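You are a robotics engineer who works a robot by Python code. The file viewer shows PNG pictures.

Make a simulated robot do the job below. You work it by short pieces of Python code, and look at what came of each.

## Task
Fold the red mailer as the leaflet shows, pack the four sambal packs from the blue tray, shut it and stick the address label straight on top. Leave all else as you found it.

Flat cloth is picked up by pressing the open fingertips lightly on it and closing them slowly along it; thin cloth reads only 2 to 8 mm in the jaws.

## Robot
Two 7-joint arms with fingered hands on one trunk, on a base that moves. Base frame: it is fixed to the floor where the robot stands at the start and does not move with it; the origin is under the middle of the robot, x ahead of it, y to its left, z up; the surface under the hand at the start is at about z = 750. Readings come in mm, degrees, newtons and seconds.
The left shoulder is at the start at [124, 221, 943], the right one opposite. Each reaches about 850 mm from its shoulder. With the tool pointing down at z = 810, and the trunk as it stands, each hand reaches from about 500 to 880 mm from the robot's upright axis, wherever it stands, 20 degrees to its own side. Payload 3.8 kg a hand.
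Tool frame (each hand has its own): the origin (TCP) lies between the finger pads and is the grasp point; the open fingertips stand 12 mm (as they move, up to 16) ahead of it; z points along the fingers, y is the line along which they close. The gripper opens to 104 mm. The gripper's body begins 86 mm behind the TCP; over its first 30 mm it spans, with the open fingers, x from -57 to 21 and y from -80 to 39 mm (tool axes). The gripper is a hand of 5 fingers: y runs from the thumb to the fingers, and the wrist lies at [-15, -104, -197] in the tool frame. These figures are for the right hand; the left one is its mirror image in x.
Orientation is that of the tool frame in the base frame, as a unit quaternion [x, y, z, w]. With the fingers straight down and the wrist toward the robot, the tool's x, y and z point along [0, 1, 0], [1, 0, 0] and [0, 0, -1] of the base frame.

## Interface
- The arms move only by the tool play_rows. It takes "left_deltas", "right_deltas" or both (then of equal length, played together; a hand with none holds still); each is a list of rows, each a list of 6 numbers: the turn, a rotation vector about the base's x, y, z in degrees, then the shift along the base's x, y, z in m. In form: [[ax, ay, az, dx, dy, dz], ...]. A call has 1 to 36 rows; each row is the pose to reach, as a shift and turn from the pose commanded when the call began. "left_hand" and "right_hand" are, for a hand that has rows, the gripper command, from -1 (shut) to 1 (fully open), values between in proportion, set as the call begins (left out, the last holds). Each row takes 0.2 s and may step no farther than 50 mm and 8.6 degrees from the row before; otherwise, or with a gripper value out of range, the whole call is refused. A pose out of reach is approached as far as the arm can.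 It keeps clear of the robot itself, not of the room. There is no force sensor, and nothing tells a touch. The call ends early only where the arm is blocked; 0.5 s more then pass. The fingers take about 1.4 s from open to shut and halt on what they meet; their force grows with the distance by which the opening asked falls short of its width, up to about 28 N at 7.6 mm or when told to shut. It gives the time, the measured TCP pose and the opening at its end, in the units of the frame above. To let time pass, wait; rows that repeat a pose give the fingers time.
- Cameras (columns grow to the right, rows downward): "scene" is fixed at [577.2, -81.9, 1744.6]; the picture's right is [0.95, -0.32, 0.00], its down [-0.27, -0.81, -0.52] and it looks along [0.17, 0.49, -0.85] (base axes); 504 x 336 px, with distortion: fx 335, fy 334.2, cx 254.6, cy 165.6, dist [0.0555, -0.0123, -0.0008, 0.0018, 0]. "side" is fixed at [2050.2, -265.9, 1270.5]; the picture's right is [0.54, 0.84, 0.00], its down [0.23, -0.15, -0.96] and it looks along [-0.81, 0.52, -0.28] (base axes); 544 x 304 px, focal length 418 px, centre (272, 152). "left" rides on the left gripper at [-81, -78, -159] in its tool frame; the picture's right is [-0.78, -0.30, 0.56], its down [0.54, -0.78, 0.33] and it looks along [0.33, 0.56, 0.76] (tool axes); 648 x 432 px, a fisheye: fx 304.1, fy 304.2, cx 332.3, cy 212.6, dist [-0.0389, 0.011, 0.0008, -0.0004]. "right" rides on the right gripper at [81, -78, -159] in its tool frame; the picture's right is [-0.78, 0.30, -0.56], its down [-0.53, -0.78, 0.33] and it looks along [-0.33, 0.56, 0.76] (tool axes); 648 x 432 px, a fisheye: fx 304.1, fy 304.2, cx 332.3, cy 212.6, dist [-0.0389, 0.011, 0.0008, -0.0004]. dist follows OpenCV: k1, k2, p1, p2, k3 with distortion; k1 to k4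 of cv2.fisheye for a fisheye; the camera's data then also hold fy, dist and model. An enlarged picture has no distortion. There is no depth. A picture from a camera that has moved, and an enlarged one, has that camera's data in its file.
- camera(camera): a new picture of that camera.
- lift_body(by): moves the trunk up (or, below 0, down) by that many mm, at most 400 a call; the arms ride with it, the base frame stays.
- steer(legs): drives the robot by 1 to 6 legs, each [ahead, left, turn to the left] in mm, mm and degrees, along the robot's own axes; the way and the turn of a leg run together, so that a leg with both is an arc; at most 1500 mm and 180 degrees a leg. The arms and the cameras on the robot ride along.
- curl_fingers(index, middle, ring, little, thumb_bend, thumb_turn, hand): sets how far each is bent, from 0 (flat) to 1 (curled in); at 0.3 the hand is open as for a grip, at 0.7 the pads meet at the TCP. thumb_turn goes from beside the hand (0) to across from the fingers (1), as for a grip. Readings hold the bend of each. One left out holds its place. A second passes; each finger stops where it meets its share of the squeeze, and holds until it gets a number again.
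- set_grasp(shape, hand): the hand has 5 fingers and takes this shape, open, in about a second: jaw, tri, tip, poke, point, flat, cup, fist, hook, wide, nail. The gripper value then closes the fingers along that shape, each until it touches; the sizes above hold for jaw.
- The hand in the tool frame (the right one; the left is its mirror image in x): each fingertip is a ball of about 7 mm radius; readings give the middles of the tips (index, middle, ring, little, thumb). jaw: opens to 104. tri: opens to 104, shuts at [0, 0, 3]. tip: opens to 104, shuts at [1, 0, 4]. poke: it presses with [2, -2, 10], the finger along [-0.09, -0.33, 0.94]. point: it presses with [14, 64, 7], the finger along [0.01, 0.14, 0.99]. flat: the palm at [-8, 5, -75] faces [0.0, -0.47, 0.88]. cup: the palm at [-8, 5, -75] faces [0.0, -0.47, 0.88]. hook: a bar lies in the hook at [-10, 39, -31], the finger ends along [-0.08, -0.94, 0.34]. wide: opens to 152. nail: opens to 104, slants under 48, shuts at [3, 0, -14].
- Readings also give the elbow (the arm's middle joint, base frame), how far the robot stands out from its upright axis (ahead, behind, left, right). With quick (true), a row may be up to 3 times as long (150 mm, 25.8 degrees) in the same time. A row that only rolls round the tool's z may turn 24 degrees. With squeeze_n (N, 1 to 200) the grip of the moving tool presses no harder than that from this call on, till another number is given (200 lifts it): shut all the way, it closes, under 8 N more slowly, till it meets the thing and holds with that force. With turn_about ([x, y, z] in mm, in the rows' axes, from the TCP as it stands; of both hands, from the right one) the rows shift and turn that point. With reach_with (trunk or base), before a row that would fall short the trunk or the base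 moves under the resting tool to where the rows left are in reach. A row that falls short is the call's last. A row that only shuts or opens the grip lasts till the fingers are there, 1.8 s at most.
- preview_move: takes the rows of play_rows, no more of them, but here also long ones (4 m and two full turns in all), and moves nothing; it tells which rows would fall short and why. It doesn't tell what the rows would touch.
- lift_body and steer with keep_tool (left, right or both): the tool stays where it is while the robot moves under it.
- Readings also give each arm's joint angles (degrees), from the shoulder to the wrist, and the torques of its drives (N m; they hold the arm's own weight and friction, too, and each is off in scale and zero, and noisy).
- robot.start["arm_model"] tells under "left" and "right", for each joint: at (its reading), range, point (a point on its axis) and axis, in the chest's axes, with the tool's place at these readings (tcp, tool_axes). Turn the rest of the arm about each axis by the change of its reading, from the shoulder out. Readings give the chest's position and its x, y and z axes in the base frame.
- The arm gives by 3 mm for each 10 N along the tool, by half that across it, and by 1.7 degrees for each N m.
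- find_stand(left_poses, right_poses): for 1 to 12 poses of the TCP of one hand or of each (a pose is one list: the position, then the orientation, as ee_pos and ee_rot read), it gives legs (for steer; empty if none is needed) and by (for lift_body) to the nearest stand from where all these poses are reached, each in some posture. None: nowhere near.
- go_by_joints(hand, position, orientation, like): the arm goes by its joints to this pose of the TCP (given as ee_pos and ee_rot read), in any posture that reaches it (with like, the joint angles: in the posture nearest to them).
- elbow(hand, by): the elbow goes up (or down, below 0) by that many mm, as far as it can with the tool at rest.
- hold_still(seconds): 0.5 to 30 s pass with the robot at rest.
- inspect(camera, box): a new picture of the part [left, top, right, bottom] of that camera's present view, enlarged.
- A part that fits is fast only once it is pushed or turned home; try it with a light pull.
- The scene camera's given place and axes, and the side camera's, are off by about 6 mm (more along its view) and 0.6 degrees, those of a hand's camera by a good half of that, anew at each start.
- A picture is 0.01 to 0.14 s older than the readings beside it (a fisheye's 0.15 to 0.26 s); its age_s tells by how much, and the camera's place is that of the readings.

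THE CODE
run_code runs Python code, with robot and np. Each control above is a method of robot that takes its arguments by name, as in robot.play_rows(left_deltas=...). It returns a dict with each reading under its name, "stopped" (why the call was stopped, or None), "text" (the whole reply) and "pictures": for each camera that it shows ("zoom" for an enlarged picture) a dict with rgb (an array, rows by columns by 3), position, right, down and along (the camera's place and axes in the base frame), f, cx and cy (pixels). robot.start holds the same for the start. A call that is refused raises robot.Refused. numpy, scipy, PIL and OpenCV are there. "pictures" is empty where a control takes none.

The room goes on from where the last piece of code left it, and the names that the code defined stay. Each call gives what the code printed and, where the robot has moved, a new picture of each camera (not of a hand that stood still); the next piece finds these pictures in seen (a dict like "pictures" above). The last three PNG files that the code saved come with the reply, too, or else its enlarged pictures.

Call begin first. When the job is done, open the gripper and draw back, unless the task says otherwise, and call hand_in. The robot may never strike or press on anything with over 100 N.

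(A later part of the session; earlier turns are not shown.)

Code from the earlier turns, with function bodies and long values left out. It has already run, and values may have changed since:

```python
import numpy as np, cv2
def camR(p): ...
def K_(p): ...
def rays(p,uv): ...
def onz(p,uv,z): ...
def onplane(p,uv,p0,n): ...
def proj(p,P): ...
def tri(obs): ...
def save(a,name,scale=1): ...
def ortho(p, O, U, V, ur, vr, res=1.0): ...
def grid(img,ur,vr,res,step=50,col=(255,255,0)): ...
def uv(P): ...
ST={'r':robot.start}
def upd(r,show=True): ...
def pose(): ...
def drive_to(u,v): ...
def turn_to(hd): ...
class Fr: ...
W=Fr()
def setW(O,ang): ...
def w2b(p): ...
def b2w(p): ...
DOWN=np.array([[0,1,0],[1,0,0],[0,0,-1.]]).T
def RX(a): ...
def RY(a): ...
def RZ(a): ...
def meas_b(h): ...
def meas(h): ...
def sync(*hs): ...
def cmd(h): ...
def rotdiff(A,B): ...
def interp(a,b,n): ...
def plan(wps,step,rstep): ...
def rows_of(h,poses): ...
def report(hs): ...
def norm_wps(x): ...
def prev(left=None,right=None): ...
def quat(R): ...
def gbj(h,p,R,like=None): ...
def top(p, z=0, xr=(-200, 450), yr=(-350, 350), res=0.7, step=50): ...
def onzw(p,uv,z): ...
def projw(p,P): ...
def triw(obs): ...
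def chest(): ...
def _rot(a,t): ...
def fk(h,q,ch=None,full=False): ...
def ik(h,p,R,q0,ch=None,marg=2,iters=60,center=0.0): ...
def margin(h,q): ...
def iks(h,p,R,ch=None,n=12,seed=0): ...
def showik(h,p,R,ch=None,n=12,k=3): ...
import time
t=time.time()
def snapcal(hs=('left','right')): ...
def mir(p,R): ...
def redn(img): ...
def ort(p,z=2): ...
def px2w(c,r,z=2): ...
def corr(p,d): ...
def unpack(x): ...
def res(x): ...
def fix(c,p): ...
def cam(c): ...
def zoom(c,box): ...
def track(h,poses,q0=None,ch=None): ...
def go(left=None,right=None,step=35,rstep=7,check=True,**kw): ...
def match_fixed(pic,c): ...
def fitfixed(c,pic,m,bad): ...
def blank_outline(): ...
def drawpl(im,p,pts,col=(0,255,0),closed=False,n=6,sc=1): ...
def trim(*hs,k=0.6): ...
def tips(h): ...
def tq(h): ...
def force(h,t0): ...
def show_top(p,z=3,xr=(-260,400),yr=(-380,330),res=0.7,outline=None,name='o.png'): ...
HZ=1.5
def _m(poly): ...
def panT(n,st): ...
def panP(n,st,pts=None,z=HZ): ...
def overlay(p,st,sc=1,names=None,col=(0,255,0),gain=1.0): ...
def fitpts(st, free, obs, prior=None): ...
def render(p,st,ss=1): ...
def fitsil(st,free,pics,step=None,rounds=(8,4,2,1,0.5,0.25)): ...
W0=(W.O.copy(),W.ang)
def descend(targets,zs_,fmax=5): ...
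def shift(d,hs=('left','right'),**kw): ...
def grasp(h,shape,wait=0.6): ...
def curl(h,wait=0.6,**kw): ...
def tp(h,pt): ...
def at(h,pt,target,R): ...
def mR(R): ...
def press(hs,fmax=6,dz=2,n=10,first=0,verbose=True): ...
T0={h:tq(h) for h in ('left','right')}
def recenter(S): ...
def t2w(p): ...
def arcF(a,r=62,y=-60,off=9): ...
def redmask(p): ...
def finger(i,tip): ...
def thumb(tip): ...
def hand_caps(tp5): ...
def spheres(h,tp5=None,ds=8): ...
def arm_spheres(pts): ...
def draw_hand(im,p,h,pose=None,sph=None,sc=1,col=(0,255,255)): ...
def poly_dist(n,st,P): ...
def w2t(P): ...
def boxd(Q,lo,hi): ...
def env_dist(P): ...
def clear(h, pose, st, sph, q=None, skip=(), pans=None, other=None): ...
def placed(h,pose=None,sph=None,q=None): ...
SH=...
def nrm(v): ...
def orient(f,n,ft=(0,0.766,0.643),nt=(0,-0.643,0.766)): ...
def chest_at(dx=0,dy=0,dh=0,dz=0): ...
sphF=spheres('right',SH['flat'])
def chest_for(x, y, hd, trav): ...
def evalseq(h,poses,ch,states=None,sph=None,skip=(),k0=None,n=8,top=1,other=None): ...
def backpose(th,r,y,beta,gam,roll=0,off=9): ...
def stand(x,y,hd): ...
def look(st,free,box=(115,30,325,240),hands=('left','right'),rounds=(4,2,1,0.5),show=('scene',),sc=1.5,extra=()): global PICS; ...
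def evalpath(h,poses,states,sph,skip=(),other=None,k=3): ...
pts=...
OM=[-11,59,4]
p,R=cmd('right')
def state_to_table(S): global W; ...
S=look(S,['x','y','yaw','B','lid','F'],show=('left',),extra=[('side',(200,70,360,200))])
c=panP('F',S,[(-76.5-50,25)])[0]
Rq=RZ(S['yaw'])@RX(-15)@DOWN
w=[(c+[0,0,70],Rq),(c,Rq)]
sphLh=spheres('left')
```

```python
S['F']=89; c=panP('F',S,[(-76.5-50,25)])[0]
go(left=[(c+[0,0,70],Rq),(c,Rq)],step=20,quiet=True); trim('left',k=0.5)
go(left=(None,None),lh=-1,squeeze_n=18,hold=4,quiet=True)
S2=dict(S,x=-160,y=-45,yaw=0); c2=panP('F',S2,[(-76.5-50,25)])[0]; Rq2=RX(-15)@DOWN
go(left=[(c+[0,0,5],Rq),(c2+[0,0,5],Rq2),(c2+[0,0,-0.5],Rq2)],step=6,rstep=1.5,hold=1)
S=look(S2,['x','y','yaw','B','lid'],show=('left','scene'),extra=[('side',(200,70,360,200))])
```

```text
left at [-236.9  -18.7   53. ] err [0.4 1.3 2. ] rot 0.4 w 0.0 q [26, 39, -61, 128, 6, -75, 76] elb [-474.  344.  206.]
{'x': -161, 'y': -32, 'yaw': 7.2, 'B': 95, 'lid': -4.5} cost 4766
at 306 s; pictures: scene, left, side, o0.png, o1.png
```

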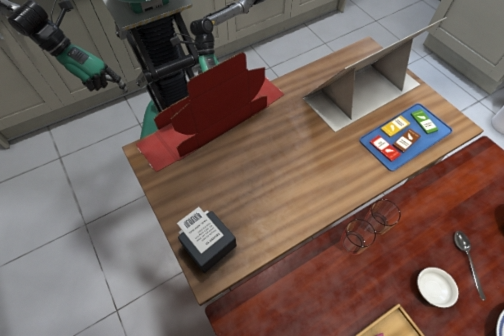

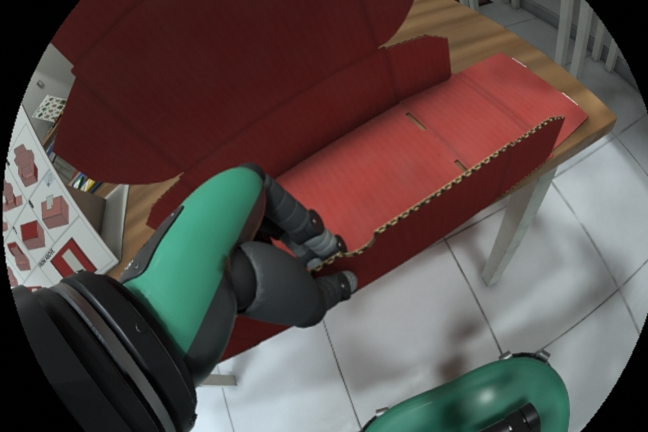

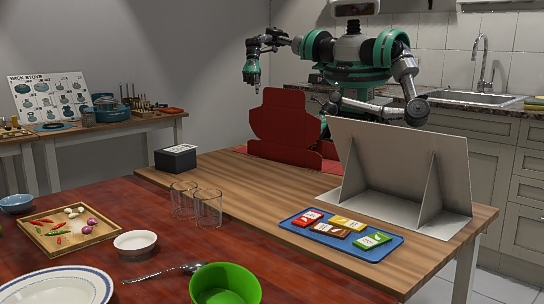

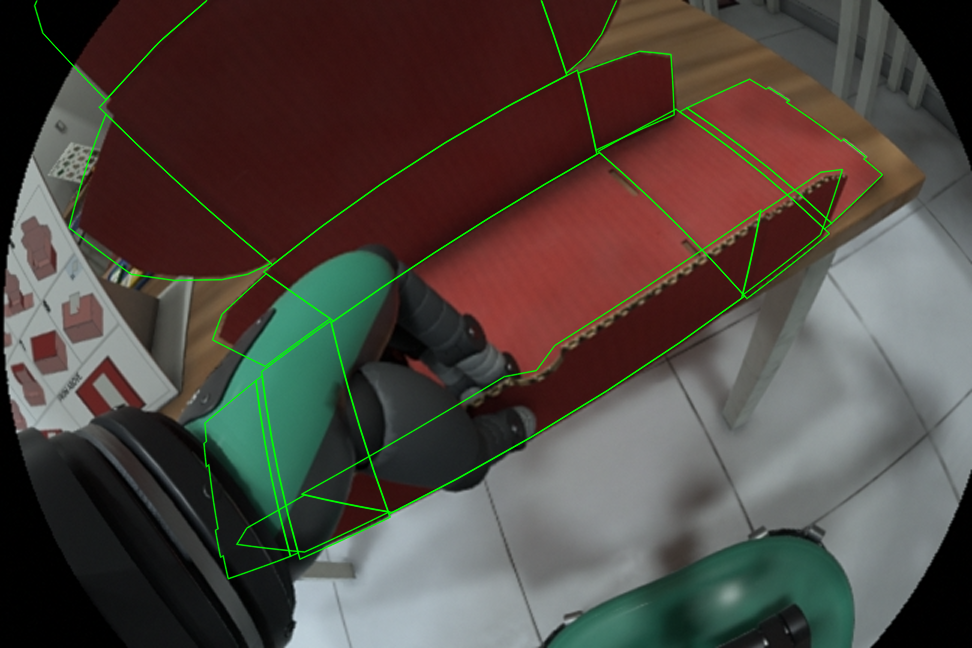

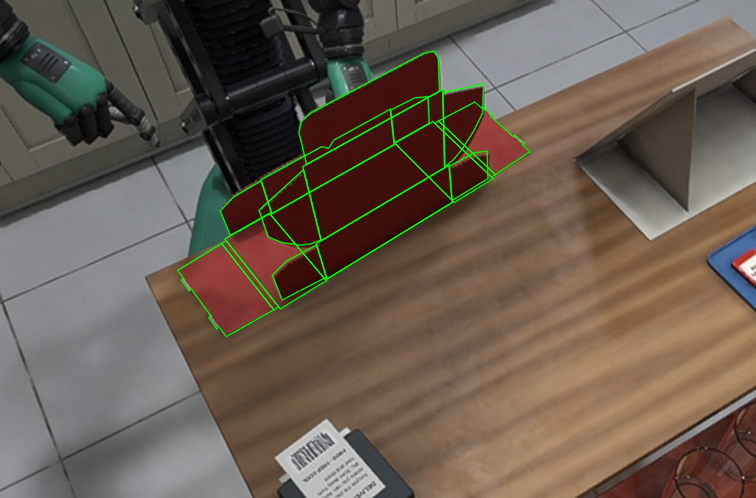

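```python
p,R=cmd('left')
go(left=[(p+[0,0,6],R),(p+[0,-4,6],RZ(-10)@R),(p+[0,-2,0],RZ(-9)@R)],step=6,rstep=1.5,hold=1)
S=look(dict(S,yaw=0,y=-42),['x','y','yaw','B','lid'],show=('left','scene'),extra=[('side',(200,70,360,200))])
```

```text
left at [-237.7  -22.8   51. ] err [-0.3 -0.8  0. ] rot 0.3 w 0.0 q [28, 42, -61, 127, 13, -68, 68] elb [-468.  358.  215.]
{'x': -162.5, 'y': -47, 'yaw': -1.9, 'B': 94.5, 'lid': -3.5} cost 3795
at 309 s; pictures: scene, left, side, o0.png, o1.png
```

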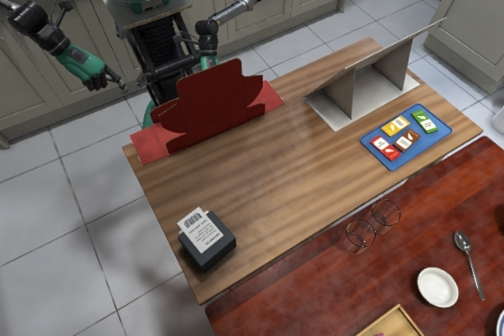

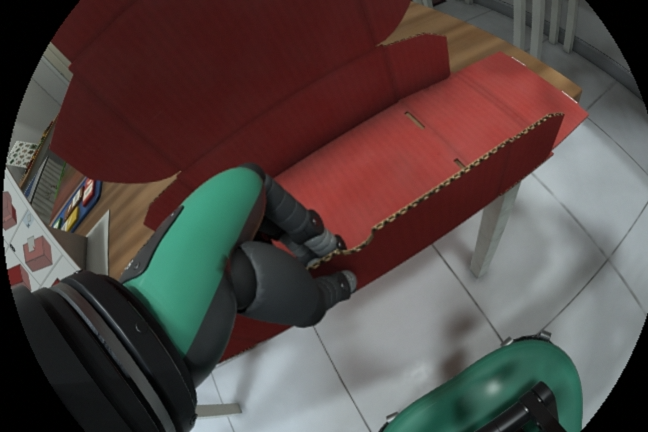

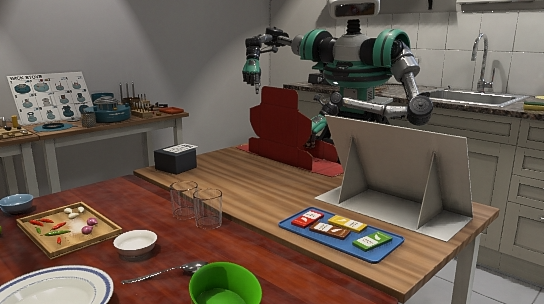

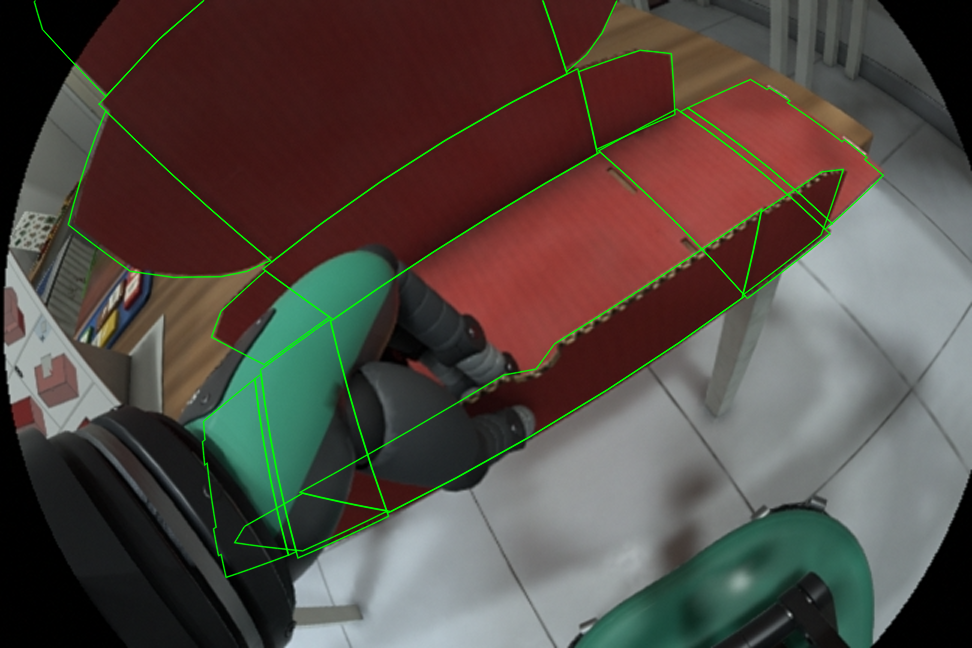

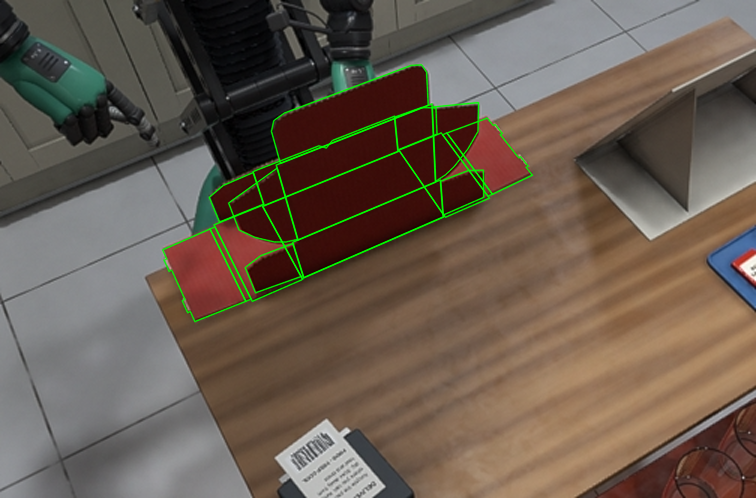

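```python
p,R=cmd('left')
go(left=[(p+[0,0,4],R),(p+[0,0,4],RZ(1.9)@R),(p,RZ(1.9)@R)],step=6,rstep=1.5,hold=1,quiet=True)
S=look(dict(S,yaw=0,y=-44),['x','y','yaw','B','lid'],show=(),extra=[('side',(200,70,360,200))]); S=recenter(S)
sphP=spheres('right',SH['point']); IT=SH['point'][0]
Rb=RZ(35)@RY(-35)@DOWN
def lidpt(a,r,y,off=9):
    t=np.radians(a); return np.array([76.5+r*np.cos(t)-off*np.sin(t),y,1.5+r*np.sin(t)+off*np.cos(t)])
w=[at('right',IT,[10,-130,190],Rb)]+[at('right',IT,lidpt(a,150,-35),Rb) for a in (105,92,80,66)]
evalpath('right',w,[S]*2+[dict(S,B=a,lid=0) for a in (92,80,66)],sphP,[(['i2'],['lid'])],other=placed('left'))
```

```text
{'x': -163.0, 'y': -47, 'yaw': -2.1, 'B': 93.5, 'lid': -2.5} cost 3728
   0 e 0 0 [  70.   90. -102.  136.  -48.  -20.  116.] [(51.3, 'i2', 'WR'), (63.9, 'i1', 'lid'), (67.5, 'i2', 'T')]
   1 e 0 0 [ 53.  67. -89. 128. -34. -33.  97.] [(39.6, 'i1', 'lid'), (55.1, 'l0', 'WR'), (55.4, 't0', 'F')]
   2 e 0 0 [ 49.  64. -80. 123. -25. -28.  89.] [(6.8, 'i1', 'lid'), (22.4, 'l0', 'WR'), (39.7, 'r0', 'T')]
   3 e 0 0 [ 46.  60. -73. 117. -18. -24.  81.] [(9.3, 'i1', 'lid'), (23.8, 'l0', 'WR'), (51.5, 'r0', 'T')]
   4 e 0 0 [ 46.  55. -70. 109. -12. -20.  74.] [(11.8, 'i1', 'lid'), (24.1, 'r0', 'WR'), (47.8, 't1', 'B')]
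at 310 s; pictures: scene, side, 374_zoom.png, 377_zoom.png
```

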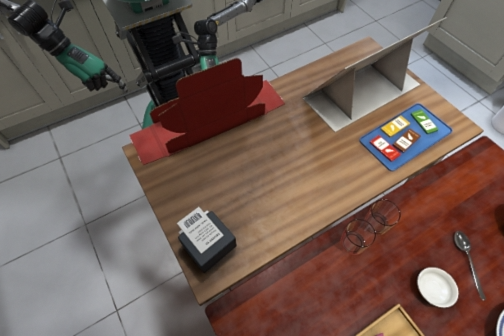

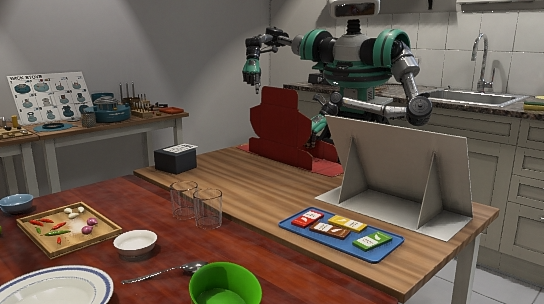

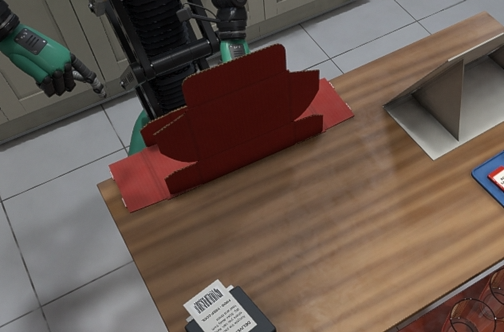

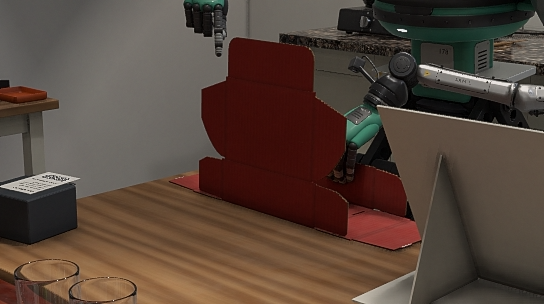

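```python
w0=[at('right',IT,[20,-220,200],RZ(45)@RY(-15)@DOWN)]+w[:2]
evalpath('right',w0,[S]*3,sphP,other=placed('left'))
go(right=w0,step=25); trim('right'); T0['right']=tq('right')
go(right=[at('right',IT,lidpt(a,150,-35),Rb) for a in (92,80,70)],step=8,hold=3); print(force('right',T0['right']))
S1=look(dict(S,B=75,lid=-8),['x','y','yaw','B','lid'],show=('side',),extra=[('side',(200,70,360,200))])
go(right=[at('right',IT,lidpt(a,150,-35),Rb) for a in (85,105)],step=10,hold=3,quiet=True)
S=look(dict(S1,B=90,lid=-3),['x','y','yaw','B','lid'],show=('left','side'),extra=[('side',(200,70,360,200))])
```

```text
0 e 0 0 [ 43. 100. -56. 124. 118. -23. -39.] [(57.8, 'i2', 'WR'), (114.1, 'i2', 'lid'), (122.3, 'i2', 'T')]
   1 e 0 0 [  6.  90. -39. 136. 133.  20. -65.] [(51.3, 'i2', 'WR'), (55.0, 'i2', 'lid'), (67.5, 'i2', 'T')]
   2 e 0 0 [ 31.  64. -66. 128. 153.  29. -98.] [(32.8, 'i2', 'lid'), (55.1, 'l0', 'WR'), (55.4, 't0', 'F')]
right at [ -4.4 -76.9 107.1] err [-0.2 -1.  -0.4] rot 0.2 w 95.8 q [20, 62, -54, 128, 158, 26, -106] elb [-332. -474.  278.]
right at [ 86.4 -75.9 110.6] err [ 0.3 -0.1  1.7] rot 0.3 w 0.1 q [54, 58, -80, 112, 159, 22, -93] elb [-257. -453.  311.]
[-13.2  -7.    2.8]
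{'x': -0.5, 'y': 1.0, 'yaw': -0.1, 'B': 72.5, 'lid': -5.5} cost 6399
{'x': -1.0, 'y': 0.5, 'yaw': -0.1, 'B': 82, 'lid': -7} cost 5677
at 319 s; pictures: scene, right, side, o0.png, o1.png
```

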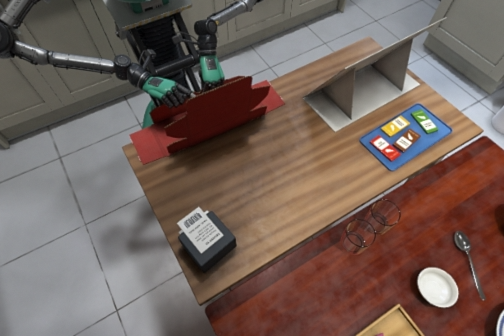

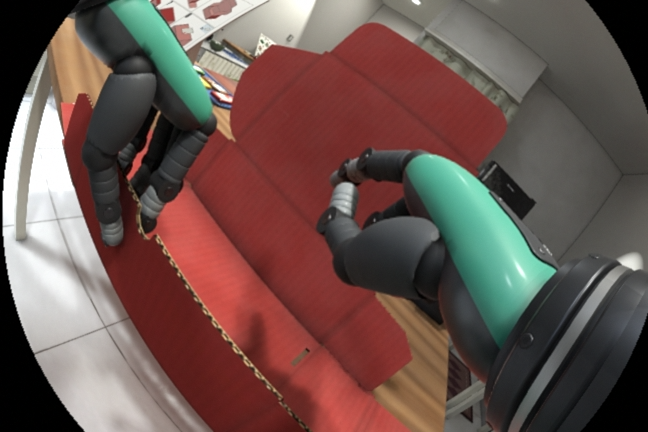

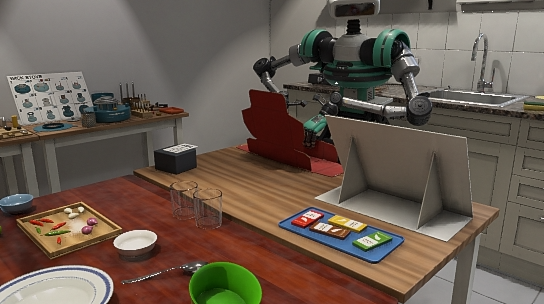

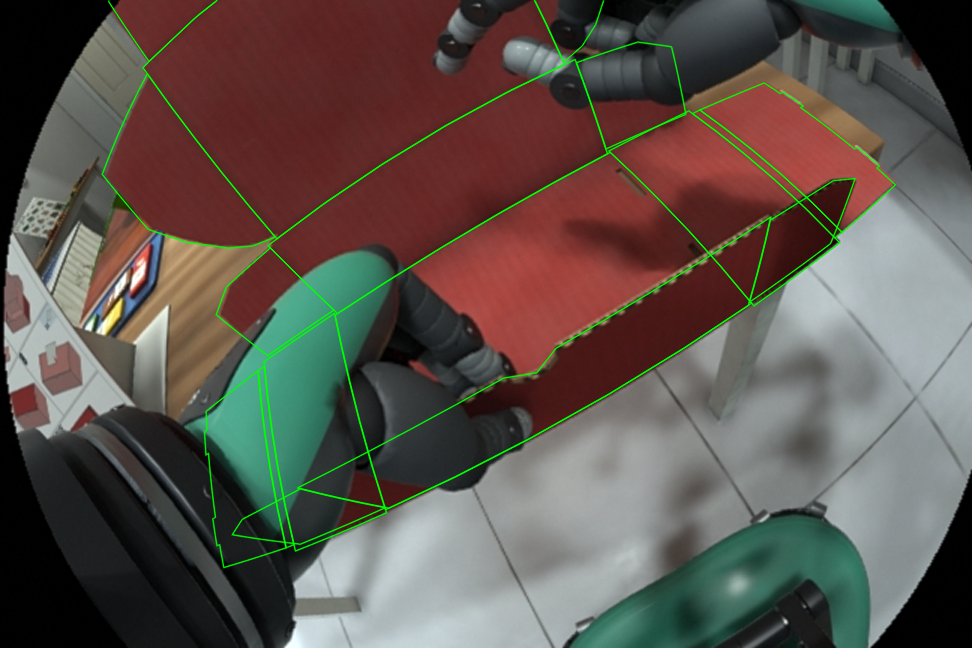

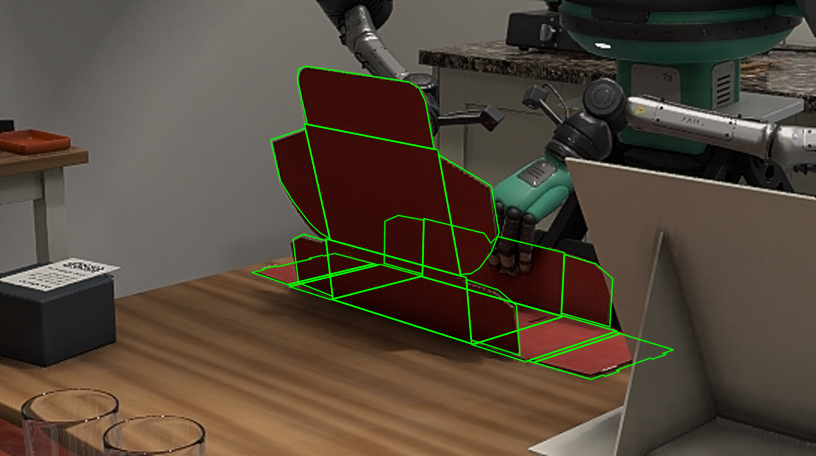

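```python
lib6=r'''
import itertools
def plan_push(h,sph,tip,states,pts,Rs,skip,other=None,pans=None,want=8,wrot=0.004,q0=None,ch=None,keep=40,R0=None,tips_=None):
    ch=ch or chest(); q0=np.array(ST['r'][h+'_joint angles'] if q0 is None else q0,float); layers=[]
    for k,(st,pt) in enumerate(zip(states,pts)):
        c=[]
        for lab,R in Rs:
            ps=at(h,tip if tips_ is None else tips_[k],pt,R); cl=clear(h,ps,st,sph,skip=skip,pans=pans,other=other)
            pen=sum(max(0,(want+10 if o in('table','stand','printer','other','glass') else want)-d)**2 for d,_,o in cl)
            c.append([pen,lab,R,ps])
        c.sort(key=lambda t:t[0]); thr=c[min(keep,len(c)-1)][0]; c=[t for t in c if t[0]<=thr]
        if len(c)>3*keep: c=[c[i] for i in np.linspace(0,len(c)-1,3*keep).astype(int)]
        L=[]
        for pen,lab,R,ps in c:
            q,ep,er,P=ik(h,*ps,q0,ch,iters=35,center=0.15)
            if ep>2 or er>1: continue
            A,Ar=arm_spheres(P); d=min([v.min() for v in [x-Ar for x in env_dist(A).values()]]+[(poly_dist(n,st,A)-Ar).min() for n in ('lid','T','WL','WR')])
            pen+=max(0,20-d)**2+0.05*max(0,25-margin(h,q))**2+0.05*max(0,40-q[3])**2
            L.append((pen,lab,R,ps,q))
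        if not L: raise RuntimeError(f'no pose for waypoint {k}')
        layers.append(L)
    cost=np.array([l[0]+(wrot*0.3*rotdiff(l[2],R0)**2 if R0 is not None else 0) for l in layers[0]]); back=[]
    for a,b in zip(layers[:-1],layers[1:]):
        Ra=np.array([l[2] for l in a]); Rb=np.array([l[2] for l in b]); qa=np.array([l[4] for l in a]); qb=np.array([l[4] for l in b])
        tr=np.einsum('aij,bij->ab',Ra,Rb); ang=np.degrees(np.arccos(np.clip((tr-1)/2,-1,1)))
        M=cost[:,None]+wrot*ang**2*10+0.002*((qa[:,None]-qb[None])**2).sum(2)+np.array([l[0] for l in b])[None]
        back.append(M.argmin(0)); cost=M.min(0)
    i=int(cost.argmin()); idx=[i]
    for bk in back[::-1]: i=int(bk[i]); idx.append(i)
    sel=[L[i] for L,i in zip(layers,idx[::-1])]
    for k,(l,st) in enumerate(zip(sel,states)):
        print('  ',k,l[1],np.array(pts[k]).round(),l[4].round(),clear(h,l[3],st,sph,q=l[4] if ch is None else (fk(h,l[4],ch,True)[2],),skip=skip,other=other)[:2])
    return [l[3] for l in sel],[l[4] for l in sel]
def Rgrid(h,yaws,pits,rolls):
    out=[]
    for y,p,r in itertools.product(yaws,pits,rolls):
        R=RZ(y)@RY(p)@RX(r)@DOWN; out.append(((y,p,r),R if h=='right' else mR(R)))
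    return out
def checkpath(h,wps,states,sph,skip=(),other=None,lim=3,verbose=True):
    # dense clearance check along the interpolated path; states: one per waypoint (or one)
    cur=cmd(h); q=np.array(ST['r'][h+'_joint angles'],float); worst=[]; ch=chest()
    if isinstance(states,dict): states=[states]*len(wps)
    ps=states[0]
    for i,(wp,st) in enumerate(zip(wps,states)):
        wp=(cur[0] if wp[0] is None else np.array(wp[0],float),cur[1] if wp[1] is None else wp[1])
        n=max(1,int(np.ceil(max(np.linalg.norm(wp[0]-cur[0])/15,rotdiff(wp[1],cur[1])/6)))); w=None
        for k,pose_ in enumerate(interp(cur,wp,n)):
            t=(k+1)/n; s={key:ps.get(key,0)*(1-t)+st.get(key,0)*t for key in set(ps)|set(st)}
            q,ep,er,P=ik(h,*pose_,q,ch,marg=0.5,iters=30,center=0.05)
            c=clear(h,pose_,s,sph,q=(P,),skip=skip,other=other)[0]
            if ep>3 or er>1.5: c=(-99.,'IK %.0f'%ep,'')
            if w is None or c[0]<w[0]: w=c
        worst.append(w); cur=wp; ps=st
    if verbose: print(h,'path',worst,'q',q.round())
    return min(w[0] for w in worst)
def safe(h,wps,st,skip=(),lim=3,**kw):
    o='left' if h=='right' else 'right'; wps=norm_wps(wps)
    m=checkpath(h,wps,st,spheres(h),skip=skip,other=placed(o))
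    if m<lim: raise RuntimeError('path not clear')
    return go(**{h:wps},**kw)
'''
open('lib6.py','w').write(lib6); exec(lib6)
S=recenter(S)
go(left=(None,None),lh=1,hold=5,quiet=True)
Rh=RZ(-10)@RY(2)@DOWN
safe('left',[at('left',OM,[-18,8,50],Rh),at('left',OM,[-18,5,24],Rh)],S,step=15,hold=1,quiet=True); trim('left'); T0['left']=tq('left')
press(('left',),16,dz=3,first=9)
S=look(S,['x','y','yaw','B','lid'],show=(),extra=[('side',(200,70,360,200))]); S=recenter(S)
def earpt(n,st,r=56,hgt=48,off=9):
    s=1 if n[-1]=='L' else -1; x=(76.5+hgt)*(1 if n[0]=='B' else -1)
    return panP(n,st,[(x,s*(115.5+r))],z=HZ-off)[0]
angs=(-15,10,35,60,85,105,125)
sts=[dict(S,BER=max(a,3)) for a in angs]; pts=[earpt('BER',dict(S,BER=a)) for a in angs]
t=time.time()
wBER,qs=plan_push('right',sphP,IT,sts,pts,Rgrid('right',(40,55,70,85,100),(-40,-25,-10,5),(-20,0,20)),[(['i2'],['BER'])],other=placed('left'),q0=[70,45,-70,85,85,-50,-40],keep=20)
print(time.time()-t)
```

```text
left path [(10.3, 'cam', 'other'), (-4.1, 'cam', 'other')] q [ 28.  29. -64. 120.   4. -83.  57.]
Traceback (most recent call last):
  File "code77", line 67, in <module>
    safe('left',[at('left',OM,[-18,8,50],Rh),at('left',OM,[-18,5,24],Rh)],S,step=15,hold=1,quiet=True); trim('left'); T0['left']=tq('left')
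    ~~~~^^^^^^^^^^^^^^^^^^^^^^^^^^^^^^^^^^^^^^^^^^^^^^^^^^^^^^^^^^^^^^^^^^^^^^^^^^^^^^^^^^^^^^^^^^^^^^
RuntimeError: path not clear
at 325 s; pictures: scene, left, side
```

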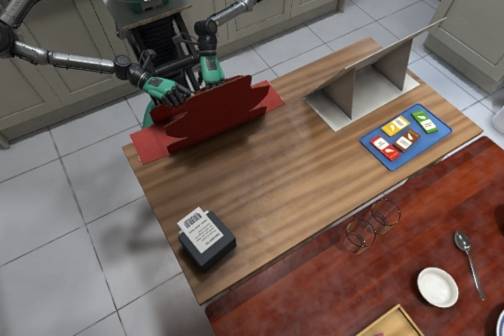

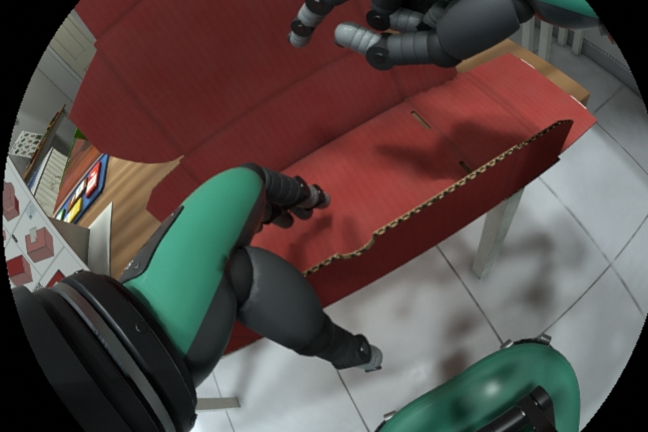

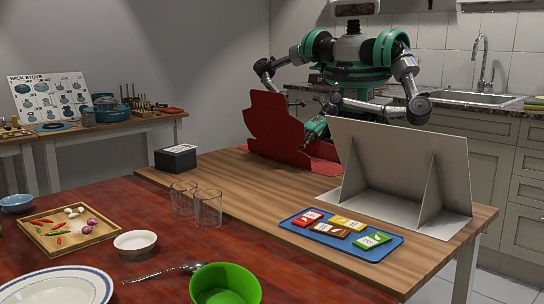

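```python
safe('right',[at('right',IT,[20,-130,180],Rb),at('right',IT,[30,-250,190],RZ(60)@RY(-10)@DOWN)],S,step=25)
```

```text
right path [(60.0, 't0', 'F'), (77.6, 'i2', 'WR')] q [ 46.  89. -52. 107. 126. -47. -59.]
right at [  11.9 -309.7  179.5] err [0.1 0.7 1.2] rot 0.4 w 96.0 q [9, 88, -14, 107, 124, -48, -58] elb [-356. -519.  414.]
at 331 s; pictures: scene, right, side
```

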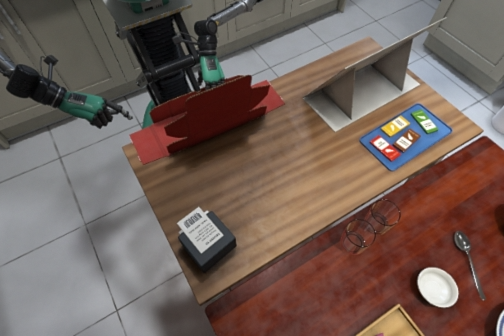

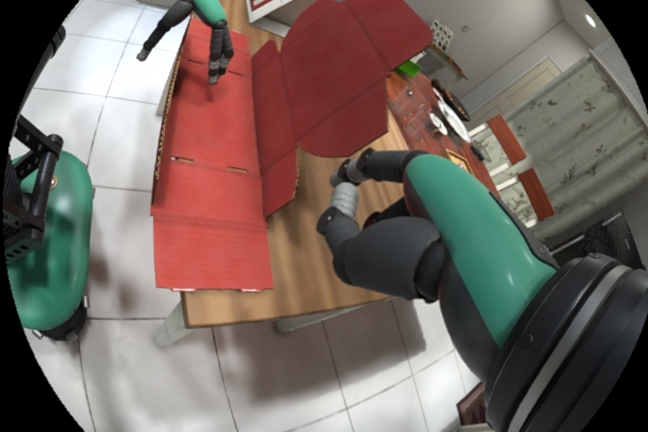

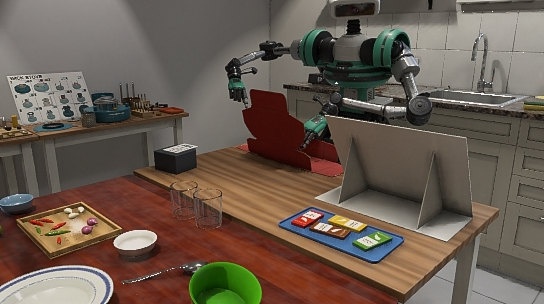

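```python
trim('right')
safe('left',[at('left',OM,[-18,8,50],Rh),at('left',OM,[-18,5,24],Rh)],S,step=15,hold=1,quiet=True); trim('left'); T0['left']=tq('left')
press(('left',),16,dz=3,first=9)
S=look(S,['x','y','yaw','B','lid'],show=(),extra=[('side',(200,70,360,200))]); S=recenter(S)
def earpt(n,st,r=56,hgt=48,off=9):
    s=1 if n[-1]=='L' else -1; x=(76.5+hgt)*(1 if n[0]=='B' else -1)
    return panP(n,st,[(x,s*(115.5+r))],z=HZ-off)[0]
angs=(-15,10,35,60,85,105,125)
sts=[dict(S,BER=max(a,3)) for a in angs]; pts=[earpt('BER',dict(S,BER=a)) for a in angs]
t=time.time()
wBER,qs=plan_push('right',sphP,IT,sts,pts,Rgrid('right',(40,55,70,85,100),(-40,-25,-10,5),(-20,0,20)),[(['i2'],['BER'])],other=placed('left'),q0=[70,45,-70,85,85,-50,-40],keep=20)
print(time.time()-t)
```

```text
left path [(31.7, 't0', 'F'), (13.9, 'm2', 'base')] q [ 28.  29. -64. 120.   4. -83.  57.]
left cmd z 17.4 meas 19.0 tips z [14.5 13.4 17.5 36.5 19.3] f [ 0.   0.  -0.3]
left cmd z 14.4 meas 16.8 tips z [12.7 11.6 15.8 34.8 16.6] f [0.  1.9 5.2]
left cmd z 11.4 meas 16.1 tips z [12.5 12.6 15.6 34.6 15.4] f [0.1 1.7 9.2]
left cmd z 8.4 meas 14.9 tips z [11.9 11.2 15.  34.  13.6] f [-0.8  3.4 15.1]
left cmd z 5.4 meas 15.0 tips z [12.5 11.9 15.8 34.7 13.1] f [-0.7  4.8 18.1]
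{'x': 0, 'y': 1, 'yaw': 0.3, 'B': 80, 'lid': -2} cost 3960
   0 (70, -10, 20) [ 108. -167.   45.] [ 54.  32. -41.  40. 102. -83. -74.] [(14.7, 't2', 'BER'), (37.4, 'i2', 'table')]
   1 (70, -10, 20) [  84. -172.   49.] [ 49.  38. -41.  53. 105. -81. -70.] [(3.6, 'i1', 'BER'), (35.8, 'i0', 'WR')]
   2 (70, -25, 20) [  60. -167.   53.] [ 38.  36. -29.  52. 111. -83. -82.] [(6.4, 'i1', 'BER'), (34.3, 't1', 'IR')]
   3 (70, -40, 20) [  42. -151.   56.] [ 33.  29. -18.  45. 114. -89. -94.] [(10.6, 'i1', 'BER'), (22.9, 't1', 'IR')]
   4 (70, -40, 20) [  31. -129.   58.] [ 29.  30. -18.  54. 115. -85. -90.] [(11.7, 'i1', 'BER'), (24.8, 't1', 'SR')]
   5 (70, -40, 20) [  29. -110.   59.] [ 27.  29. -19.  57. 115. -83. -89.] [(11.0, 'i1', 'BER'), (25.0, 't1', 'SR')]
   6 (70, -40, 20) [ 35. -91.  58.] [ 28.  27. -20.  57. 114. -81. -88.] [(8.9, 'i1', 'BER'), (24.1, 't1', 'SR')]
6.554419755935669
at 338 s; pictures: scene, left, side, 401_zoom.png, 404_zoom.png
```

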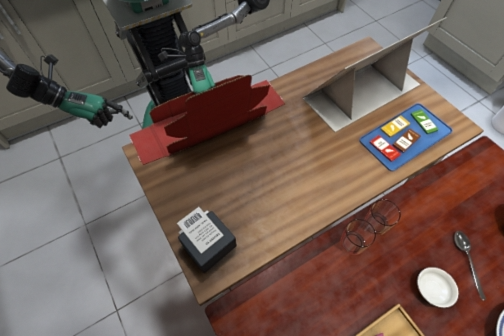

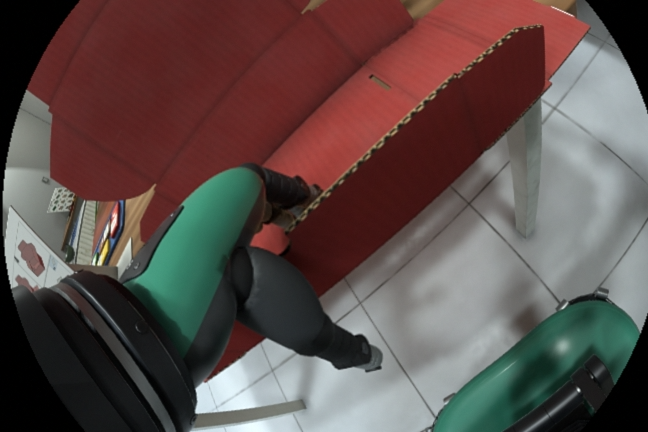

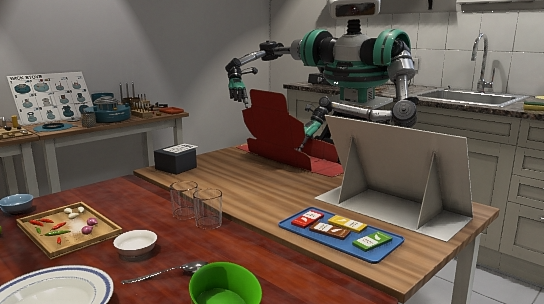

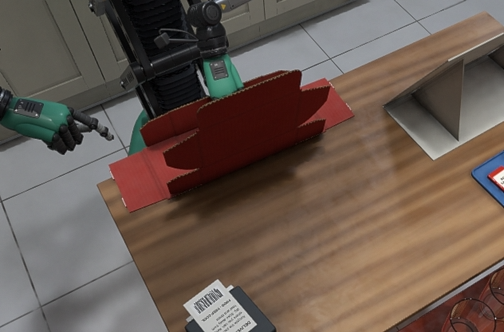

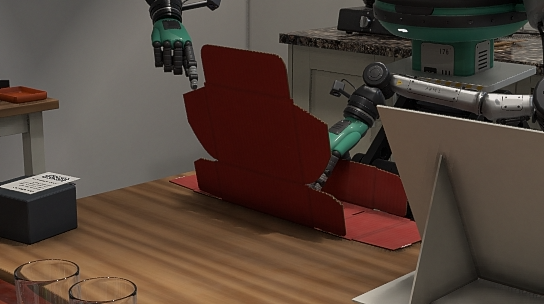

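```python
def bpt(a,r=62,y=-88,off=9): return panP('B',dict(S,B=a),[(76.5+r,y)],z=HZ-off)[0]
angs=(66,80,95,110,128)
rx,ry=b2w([*pose()[:2],0])[:2]; print(rx,ry,pose()[2]-W.ang)
for dx,dy in ((50,-50),(70,-90)):
    ch=chest_for(rx+dx,ry+dy,pose()[2]-W.ang,262)
    print('left',ik('left',*meas('left'),ST['r']['left_joint angles'],ch,center=0.1)[0].round())
    wB,qs=plan_push('right',sphP,IT,[dict(S,B=max(a,80)) for a in angs],[bpt(a) for a in angs],Rgrid('right',(80,90,100,110,120),(-30,-15,0,15),(-20,0,20,40)),[(['i2'],['B'])],other=placed('left'),q0=[70,45,-70,85,85,-50,-40],keep=30,ch=ch,want=6)
```

```text
-447.4486081571065 -8.690298091400777 1.75
left [ 19.  42. -65. 131.  -4. -78.  62.]
   0 (90, 0, 20) [110. -88.  54.] [ 63.  22. -58.  49.  97. -86. -65.] [(12.8, 't1', 'BER'), (13.9, 't0', 'WR')]
   1 (100, 0, 20) [ 96. -88.  61.] [ 66.  17. -60.  42.  97. -92. -74.] [(4.2, 'i1', 'B'), (4.3, 'i1', 'lid')]
   2 (100, 0, 20) [ 80. -88.  64.] [ 64.  22. -62.  52.  99. -90. -70.] [(7.5, 'i2', 'lid'), (8.1, 'i1', 'B')]
   3 (100, 0, 20) [ 64. -88.  63.] [ 62.  26. -62.  59. 100. -89. -67.] [(9.6, 'i2', 'lid'), (11.4, 'i1', 'B')]
   4 (100, 0, 20) [ 45. -88.  56.] [ 60.  29. -63.  65. 100. -87. -64.] [(10.4, 'i2', 'lid'), (14.3, 'i1', 'B')]
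left [ 16.  53. -64. 137.  -4. -73.  66.]
   0 (100, 0, 20) [110. -88.  54.] [ 66.  13. -60.  42.  96. -90. -71.] [(18.9, 'i1', 'B'), (19.5, 'i1', 'lid')]
   1 (100, 0, 20) [ 96. -88.  61.] [ 64.  18. -62.  51.  97. -88. -67.] [(4.2, 'i1', 'B'), (4.3, 'i1', 'lid')]
   2 (100, 0, 20) [ 80. -88.  64.] [ 63.  21. -63.  59.  99. -87. -63.] [(7.5, 'i2', 'lid'), (8.1, 'i1', 'B')]
   3 (100, 0, 20) [ 64. -88.  63.] [ 61.  25. -64.  65.  99. -85. -61.] [(9.6, 'i2', 'lid'), (11.4, 'i1', 'B')]
   4 (100, 0, 20) [ 45. -88.  56.] [ 59.  27. -64.  71.  99. -83. -59.] [(10.4, 'i2', 'lid'), (14.3, 'i1', 'B')]
at 338 s; pictures: none, as the robot has not moved
```

```python
def rebase(legs,keep=None):
    a=dict(legs=legs)
    if keep: a['keep_tool']=keep
    r=upd(robot.steer(**a)); sync(); print('robot at',b2w([*pose()[:2],0])[:2],'hd %.1f'%(pose()[2]-W.ang))
def hold_base(h,x,y,R,tip=None,f=16):
    tip=OM if tip is None else tip
    go(**{h:at(h,tip,[x,y,24],R)},step=15,hold=1,quiet=True); trim(h); T0[h]=tq(h)
    press((h,),f,dz=3,first=9,verbose=False)
go(left=at('left',OM,[-18,5,28],Rh),quiet=True)
rebase([[53,-62,0]],'left'); report(['left','right'])
hold_base('left',-18,-25,Rh)
angs=(66,80,95,112,120,128)
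wB,qs=plan_push('right',sphP,IT,[dict(S,B=max(a,80)) for a in angs],[bpt(a) for a in angs],Rgrid('right',(90,100),(0,),(20,)),[(['i2'],['B'])],other=placed('left'),q0=[70,45,-70,85,85,-50,-40],want=6)
app=[at('right',IT,[90,-260,110],RZ(80)@RX(10)@DOWN),at('right',IT,[120,-205,56],wB[0][1]),wB[0]]
safe('right',app,S,step=25); trim('right')
go(right=wB[1:4],step=8,hold=3,quiet=True)
S1=look(dict(S,B=108),['B','lid'],show=(),extra=[('side',(200,70,360,200))])
go(right=wB[:3][::-1],step=8,hold=3,quiet=True)
S=look(dict(S,B=84),['x','y','yaw','B','lid'],show=('right',),extra=[('side',(200,70,360,200))])
```

```text
robot at [-395.5  -67.5] hd 2.0
left at [-82.5   4.6  36.1] err [0. 0. 0.] rot 0.0 w 97.2 q [28, 46, -70, 135, 4, -81, 66] elb [-272.  350.  228.]
right at [  65.4 -368.6  179.3] err [0. 0. 0.] rot 0.0 w 96.0 q [9, 88, -14, 107, 124, -48, -58] elb [-306. -577.  414.]
left cmd z 9.4 meas 15.7 tips z [12.7 10.8 15.8 34.7 14.4] f [-1.   1.4 16. ]
   0 (90, 0, 20) [110. -88.  54.] [ 62.  22. -58.  51.  97. -85. -64.] [(12.8, 't1', 'BER'), (13.9, 't0', 'WR')]
   1 (100, 0, 20) [ 96. -88.  61.] [ 66.  17. -60.  43.  97. -91. -73.] [(4.2, 'i1', 'B'), (4.3, 'i1', 'lid')]
   2 (100, 0, 20) [ 80. -88.  64.] [ 64.  22. -62.  53.  99. -90. -68.] [(7.5, 'i2', 'lid'), (8.1, 'i1', 'B')]
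   3 (100, 0, 20) [ 62. -88.  62.] [ 62.  26. -63.  61. 100. -88. -65.] [(9.8, 'i2', 'lid'), (11.8, 'i1', 'B')]
   4 (100, 0, 20) [ 53. -88.  60.] [ 61.  27. -63.  64. 100. -87. -64.] [(10.4, 'i2', 'lid'), (13.2, 'i1', 'B')]
   5 (100, 0, 20) [ 45. -88.  56.] [ 60.  29. -63.  66. 100. -86. -63.] [(10.4, 'i2', 'lid'), (14.3, 'i1', 'B')]
right path [(78.5, 'i2', 'BER'), (35.4, 'i2', 'BER'), (12.8, 't1', 'BER')] q [ 60.  21. -52.  51.  92. -87. -64.]
right at [ 120.3 -148.8   48.7] err [-2.8  1.7 -0. ] rot 0.4 w 96.0 q [57, 19, -46, 52, 86, -90, -63] elb [-107. -352.  269.]
{'B': 112, 'lid': -2} cost 4770
{'x': -1, 'y': -2, 'yaw': 0.1, 'B': 93, 'lid': -4.5} cost 3811
at 358 s; pictures: scene, right, left, side, o0.png
```

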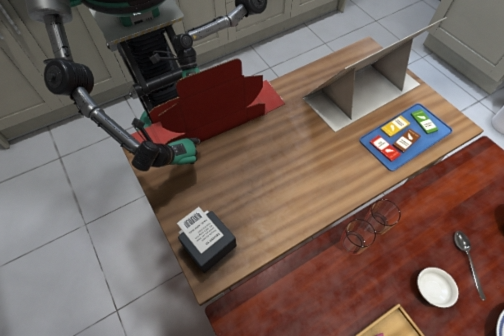

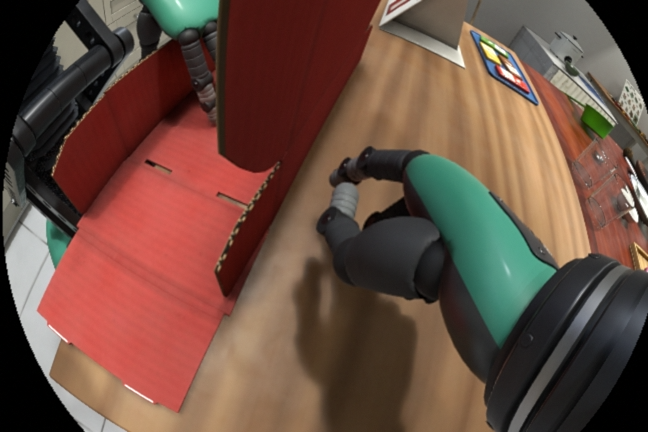

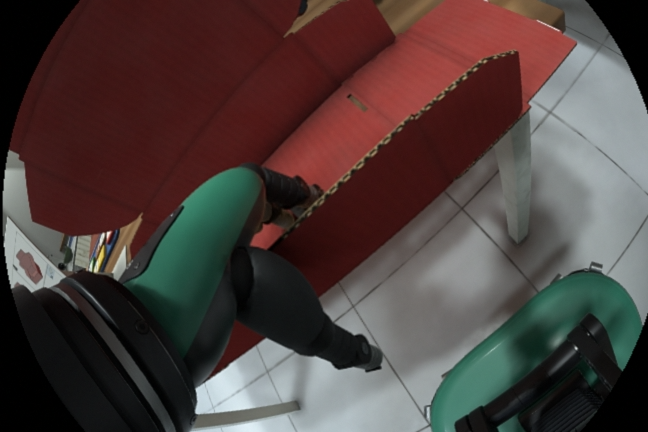

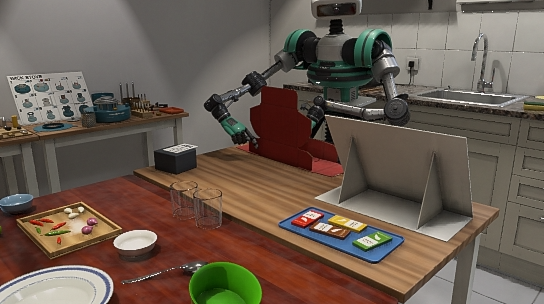

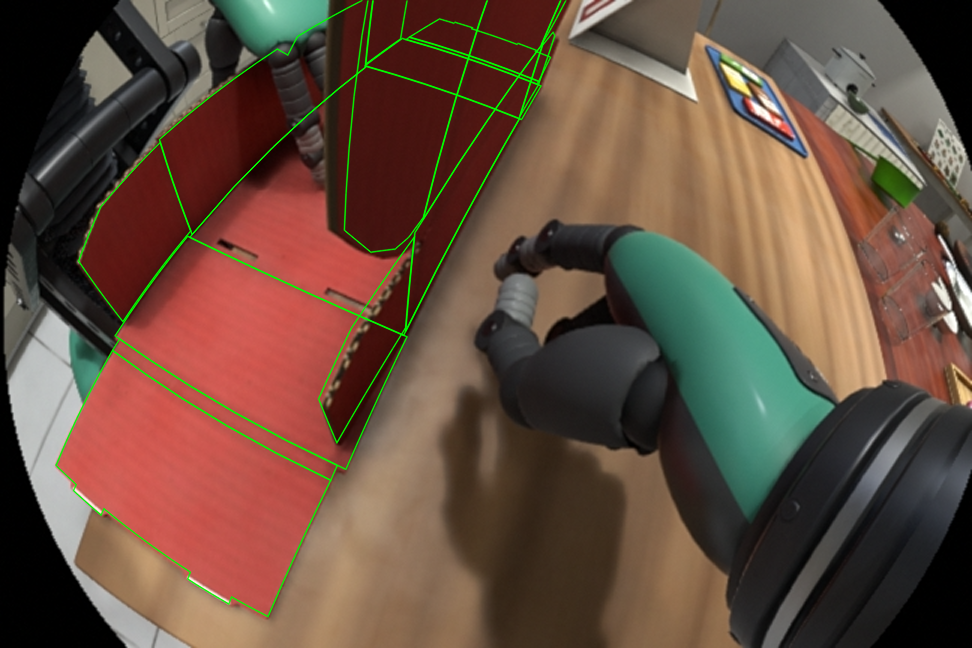

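```python
Rr=PICS['right']
S=fitpts(S,['B','BER','lid','WR'],[(Rr,'BER',(153,-115.5),(278,163)),(Rr,'BER',(139,-187),(217.5,270)),(Rr,'BER',(81,-187),(225,295)),(Rr,'WR',(222,-177),(220,152))])
S=recenter(S); print(S)
angs=(-15,10,35,60,85,105,122)
sts=[dict(S,BER=max(a,S['BER'])) for a in angs]; pts=[earpt('BER',dict(S,BER=a)) for a in angs]
wE,qs=plan_push('right',sphP,IT,sts,pts,Rgrid('right',(55,70,85,100),(-40,-25,-10,5),(-20,0,20)),[(['i2'],['BER'])],other=placed('left'),keep=20)
checkpath('right',[at('right',IT,[115,-150,52],wE[0][1])]+wE,[S]+sts,sphP,[(['i2'],['BER'])],other=placed('left'))
```

```text
{'B': 90.8, 'BER': 4.0, 'lid': 1.6, 'WR': 0.0} res 3.9
{'x': 0, 'y': 0, 'yaw': 0, 'F': 89, 'z': 0, 'pitch': 0, 'roll': 0, 'B': 90.8, 'WR': 0.0, 'lid': 1.6, 'BER': 4.0}
   0 (70, -40, 20) [  99. -167.   50.] [ 31.  23. -12.  49. 106. -88. -91.] [(17.5, 't1', 'IR'), (19.3, 't1', 'table')]
   1 (70, -40, 20) [  75. -172.   49.] [ 25.  26. -12.  57. 109. -86. -89.] [(5.1, 'i1', 'BER'), (15.9, 't1', 'IR')]
   2 (70, -40, 20) [  51. -167.   49.] [ 19.  27. -11.  66. 110. -84. -87.] [(9.2, 'i1', 'BER'), (15.6, 't1', 'IR')]
   3 (70, -40, 20) [  32. -151.   49.] [ 14.  28. -11.  72. 110. -81. -86.] [(11.7, 'i1', 'BER'), (15.3, 't1', 'PR')]
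   4 (70, -40, 20) [  21. -129.   49.] [ 11.  27. -12.  77. 110. -78. -85.] [(11.9, 'i1', 'BER'), (15.2, 't1', 'SR')]
   5 (70, -40, 20) [  19. -110.   49.] [ 11.  26. -14.  78. 109. -75. -84.] [(10.5, 'i1', 'BER'), (15.2, 't1', 'SR')]
   6 (70, -40, 20) [ 24. -93.  49.] [ 12.  25. -15.  78. 108. -74. -83.] [(8.3, 'i1', 'BER'), (15.2, 't1', 'SR')]
right path [(18.3, 't1', 'BER'), (17.5, 't1', 'IR'), (5.1, 'i1', 'BER'), (7.1, 'i1', 'BER'), (10.5, 'i1', 'BER'), (11.9, 'i1', 'BER'), (10.5, 'i1', 'BER'), (8.3, 'i1', 'BER')] q [ 11.  22. -12.  78. 105. -76. -82.]
at 358 s; pictures: none, as the robot has not moved
```

```python
Re=RZ(70)@RY(-32)@RX(20)@DOWN
def earpath(h,n,angs,R,tip=None,**k): return [at(h,IT if tip is None else tip,earpt(n,dict(S,**{n:a}),**k),R) for a in angs]
go(right=[at('right',IT,[112,-150,52],RZ(80)@RY(-15)@RX(20)@DOWN)]+earpath('right','BER',(-15,),Re),step=20,quiet=True); trim('right')
go(right=earpath('right','BER',(10,35,60,85,105,122),Re),step=9,hold=4)
S1=look(dict(S,BER=120),['x','y','yaw','B','BER'],show=(),extra=[('side',(200,70,360,200))]); save(overlay(PICS['right'],S1,1.5),'a.png')
go(right=earpath('right','BER',(105,90,75,62),Re),step=6,hold=3,quiet=True)
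S=look(dict(S1,BER=88),['x','y','yaw','B'],show=('right','left'),extra=[('side',(200,70,360,200))])
```

```text
right at [  20.  -146.1   11.2] err [ 1.1 -1.2  0.4] rot 0.2 w 95.9 q [15, 34, -26, 84, 110, -66, -75] elb [-271. -434.  190.]
{'x': 0.5, 'y': 1, 'yaw': 0, 'B': 88.8, 'BER': 111} cost 5603
{'x': 0.5, 'y': 3, 'yaw': 0, 'B': 86.8} cost 3945
at 372 s; pictures: scene, right, side, a.png, o0.png, o1.png
```

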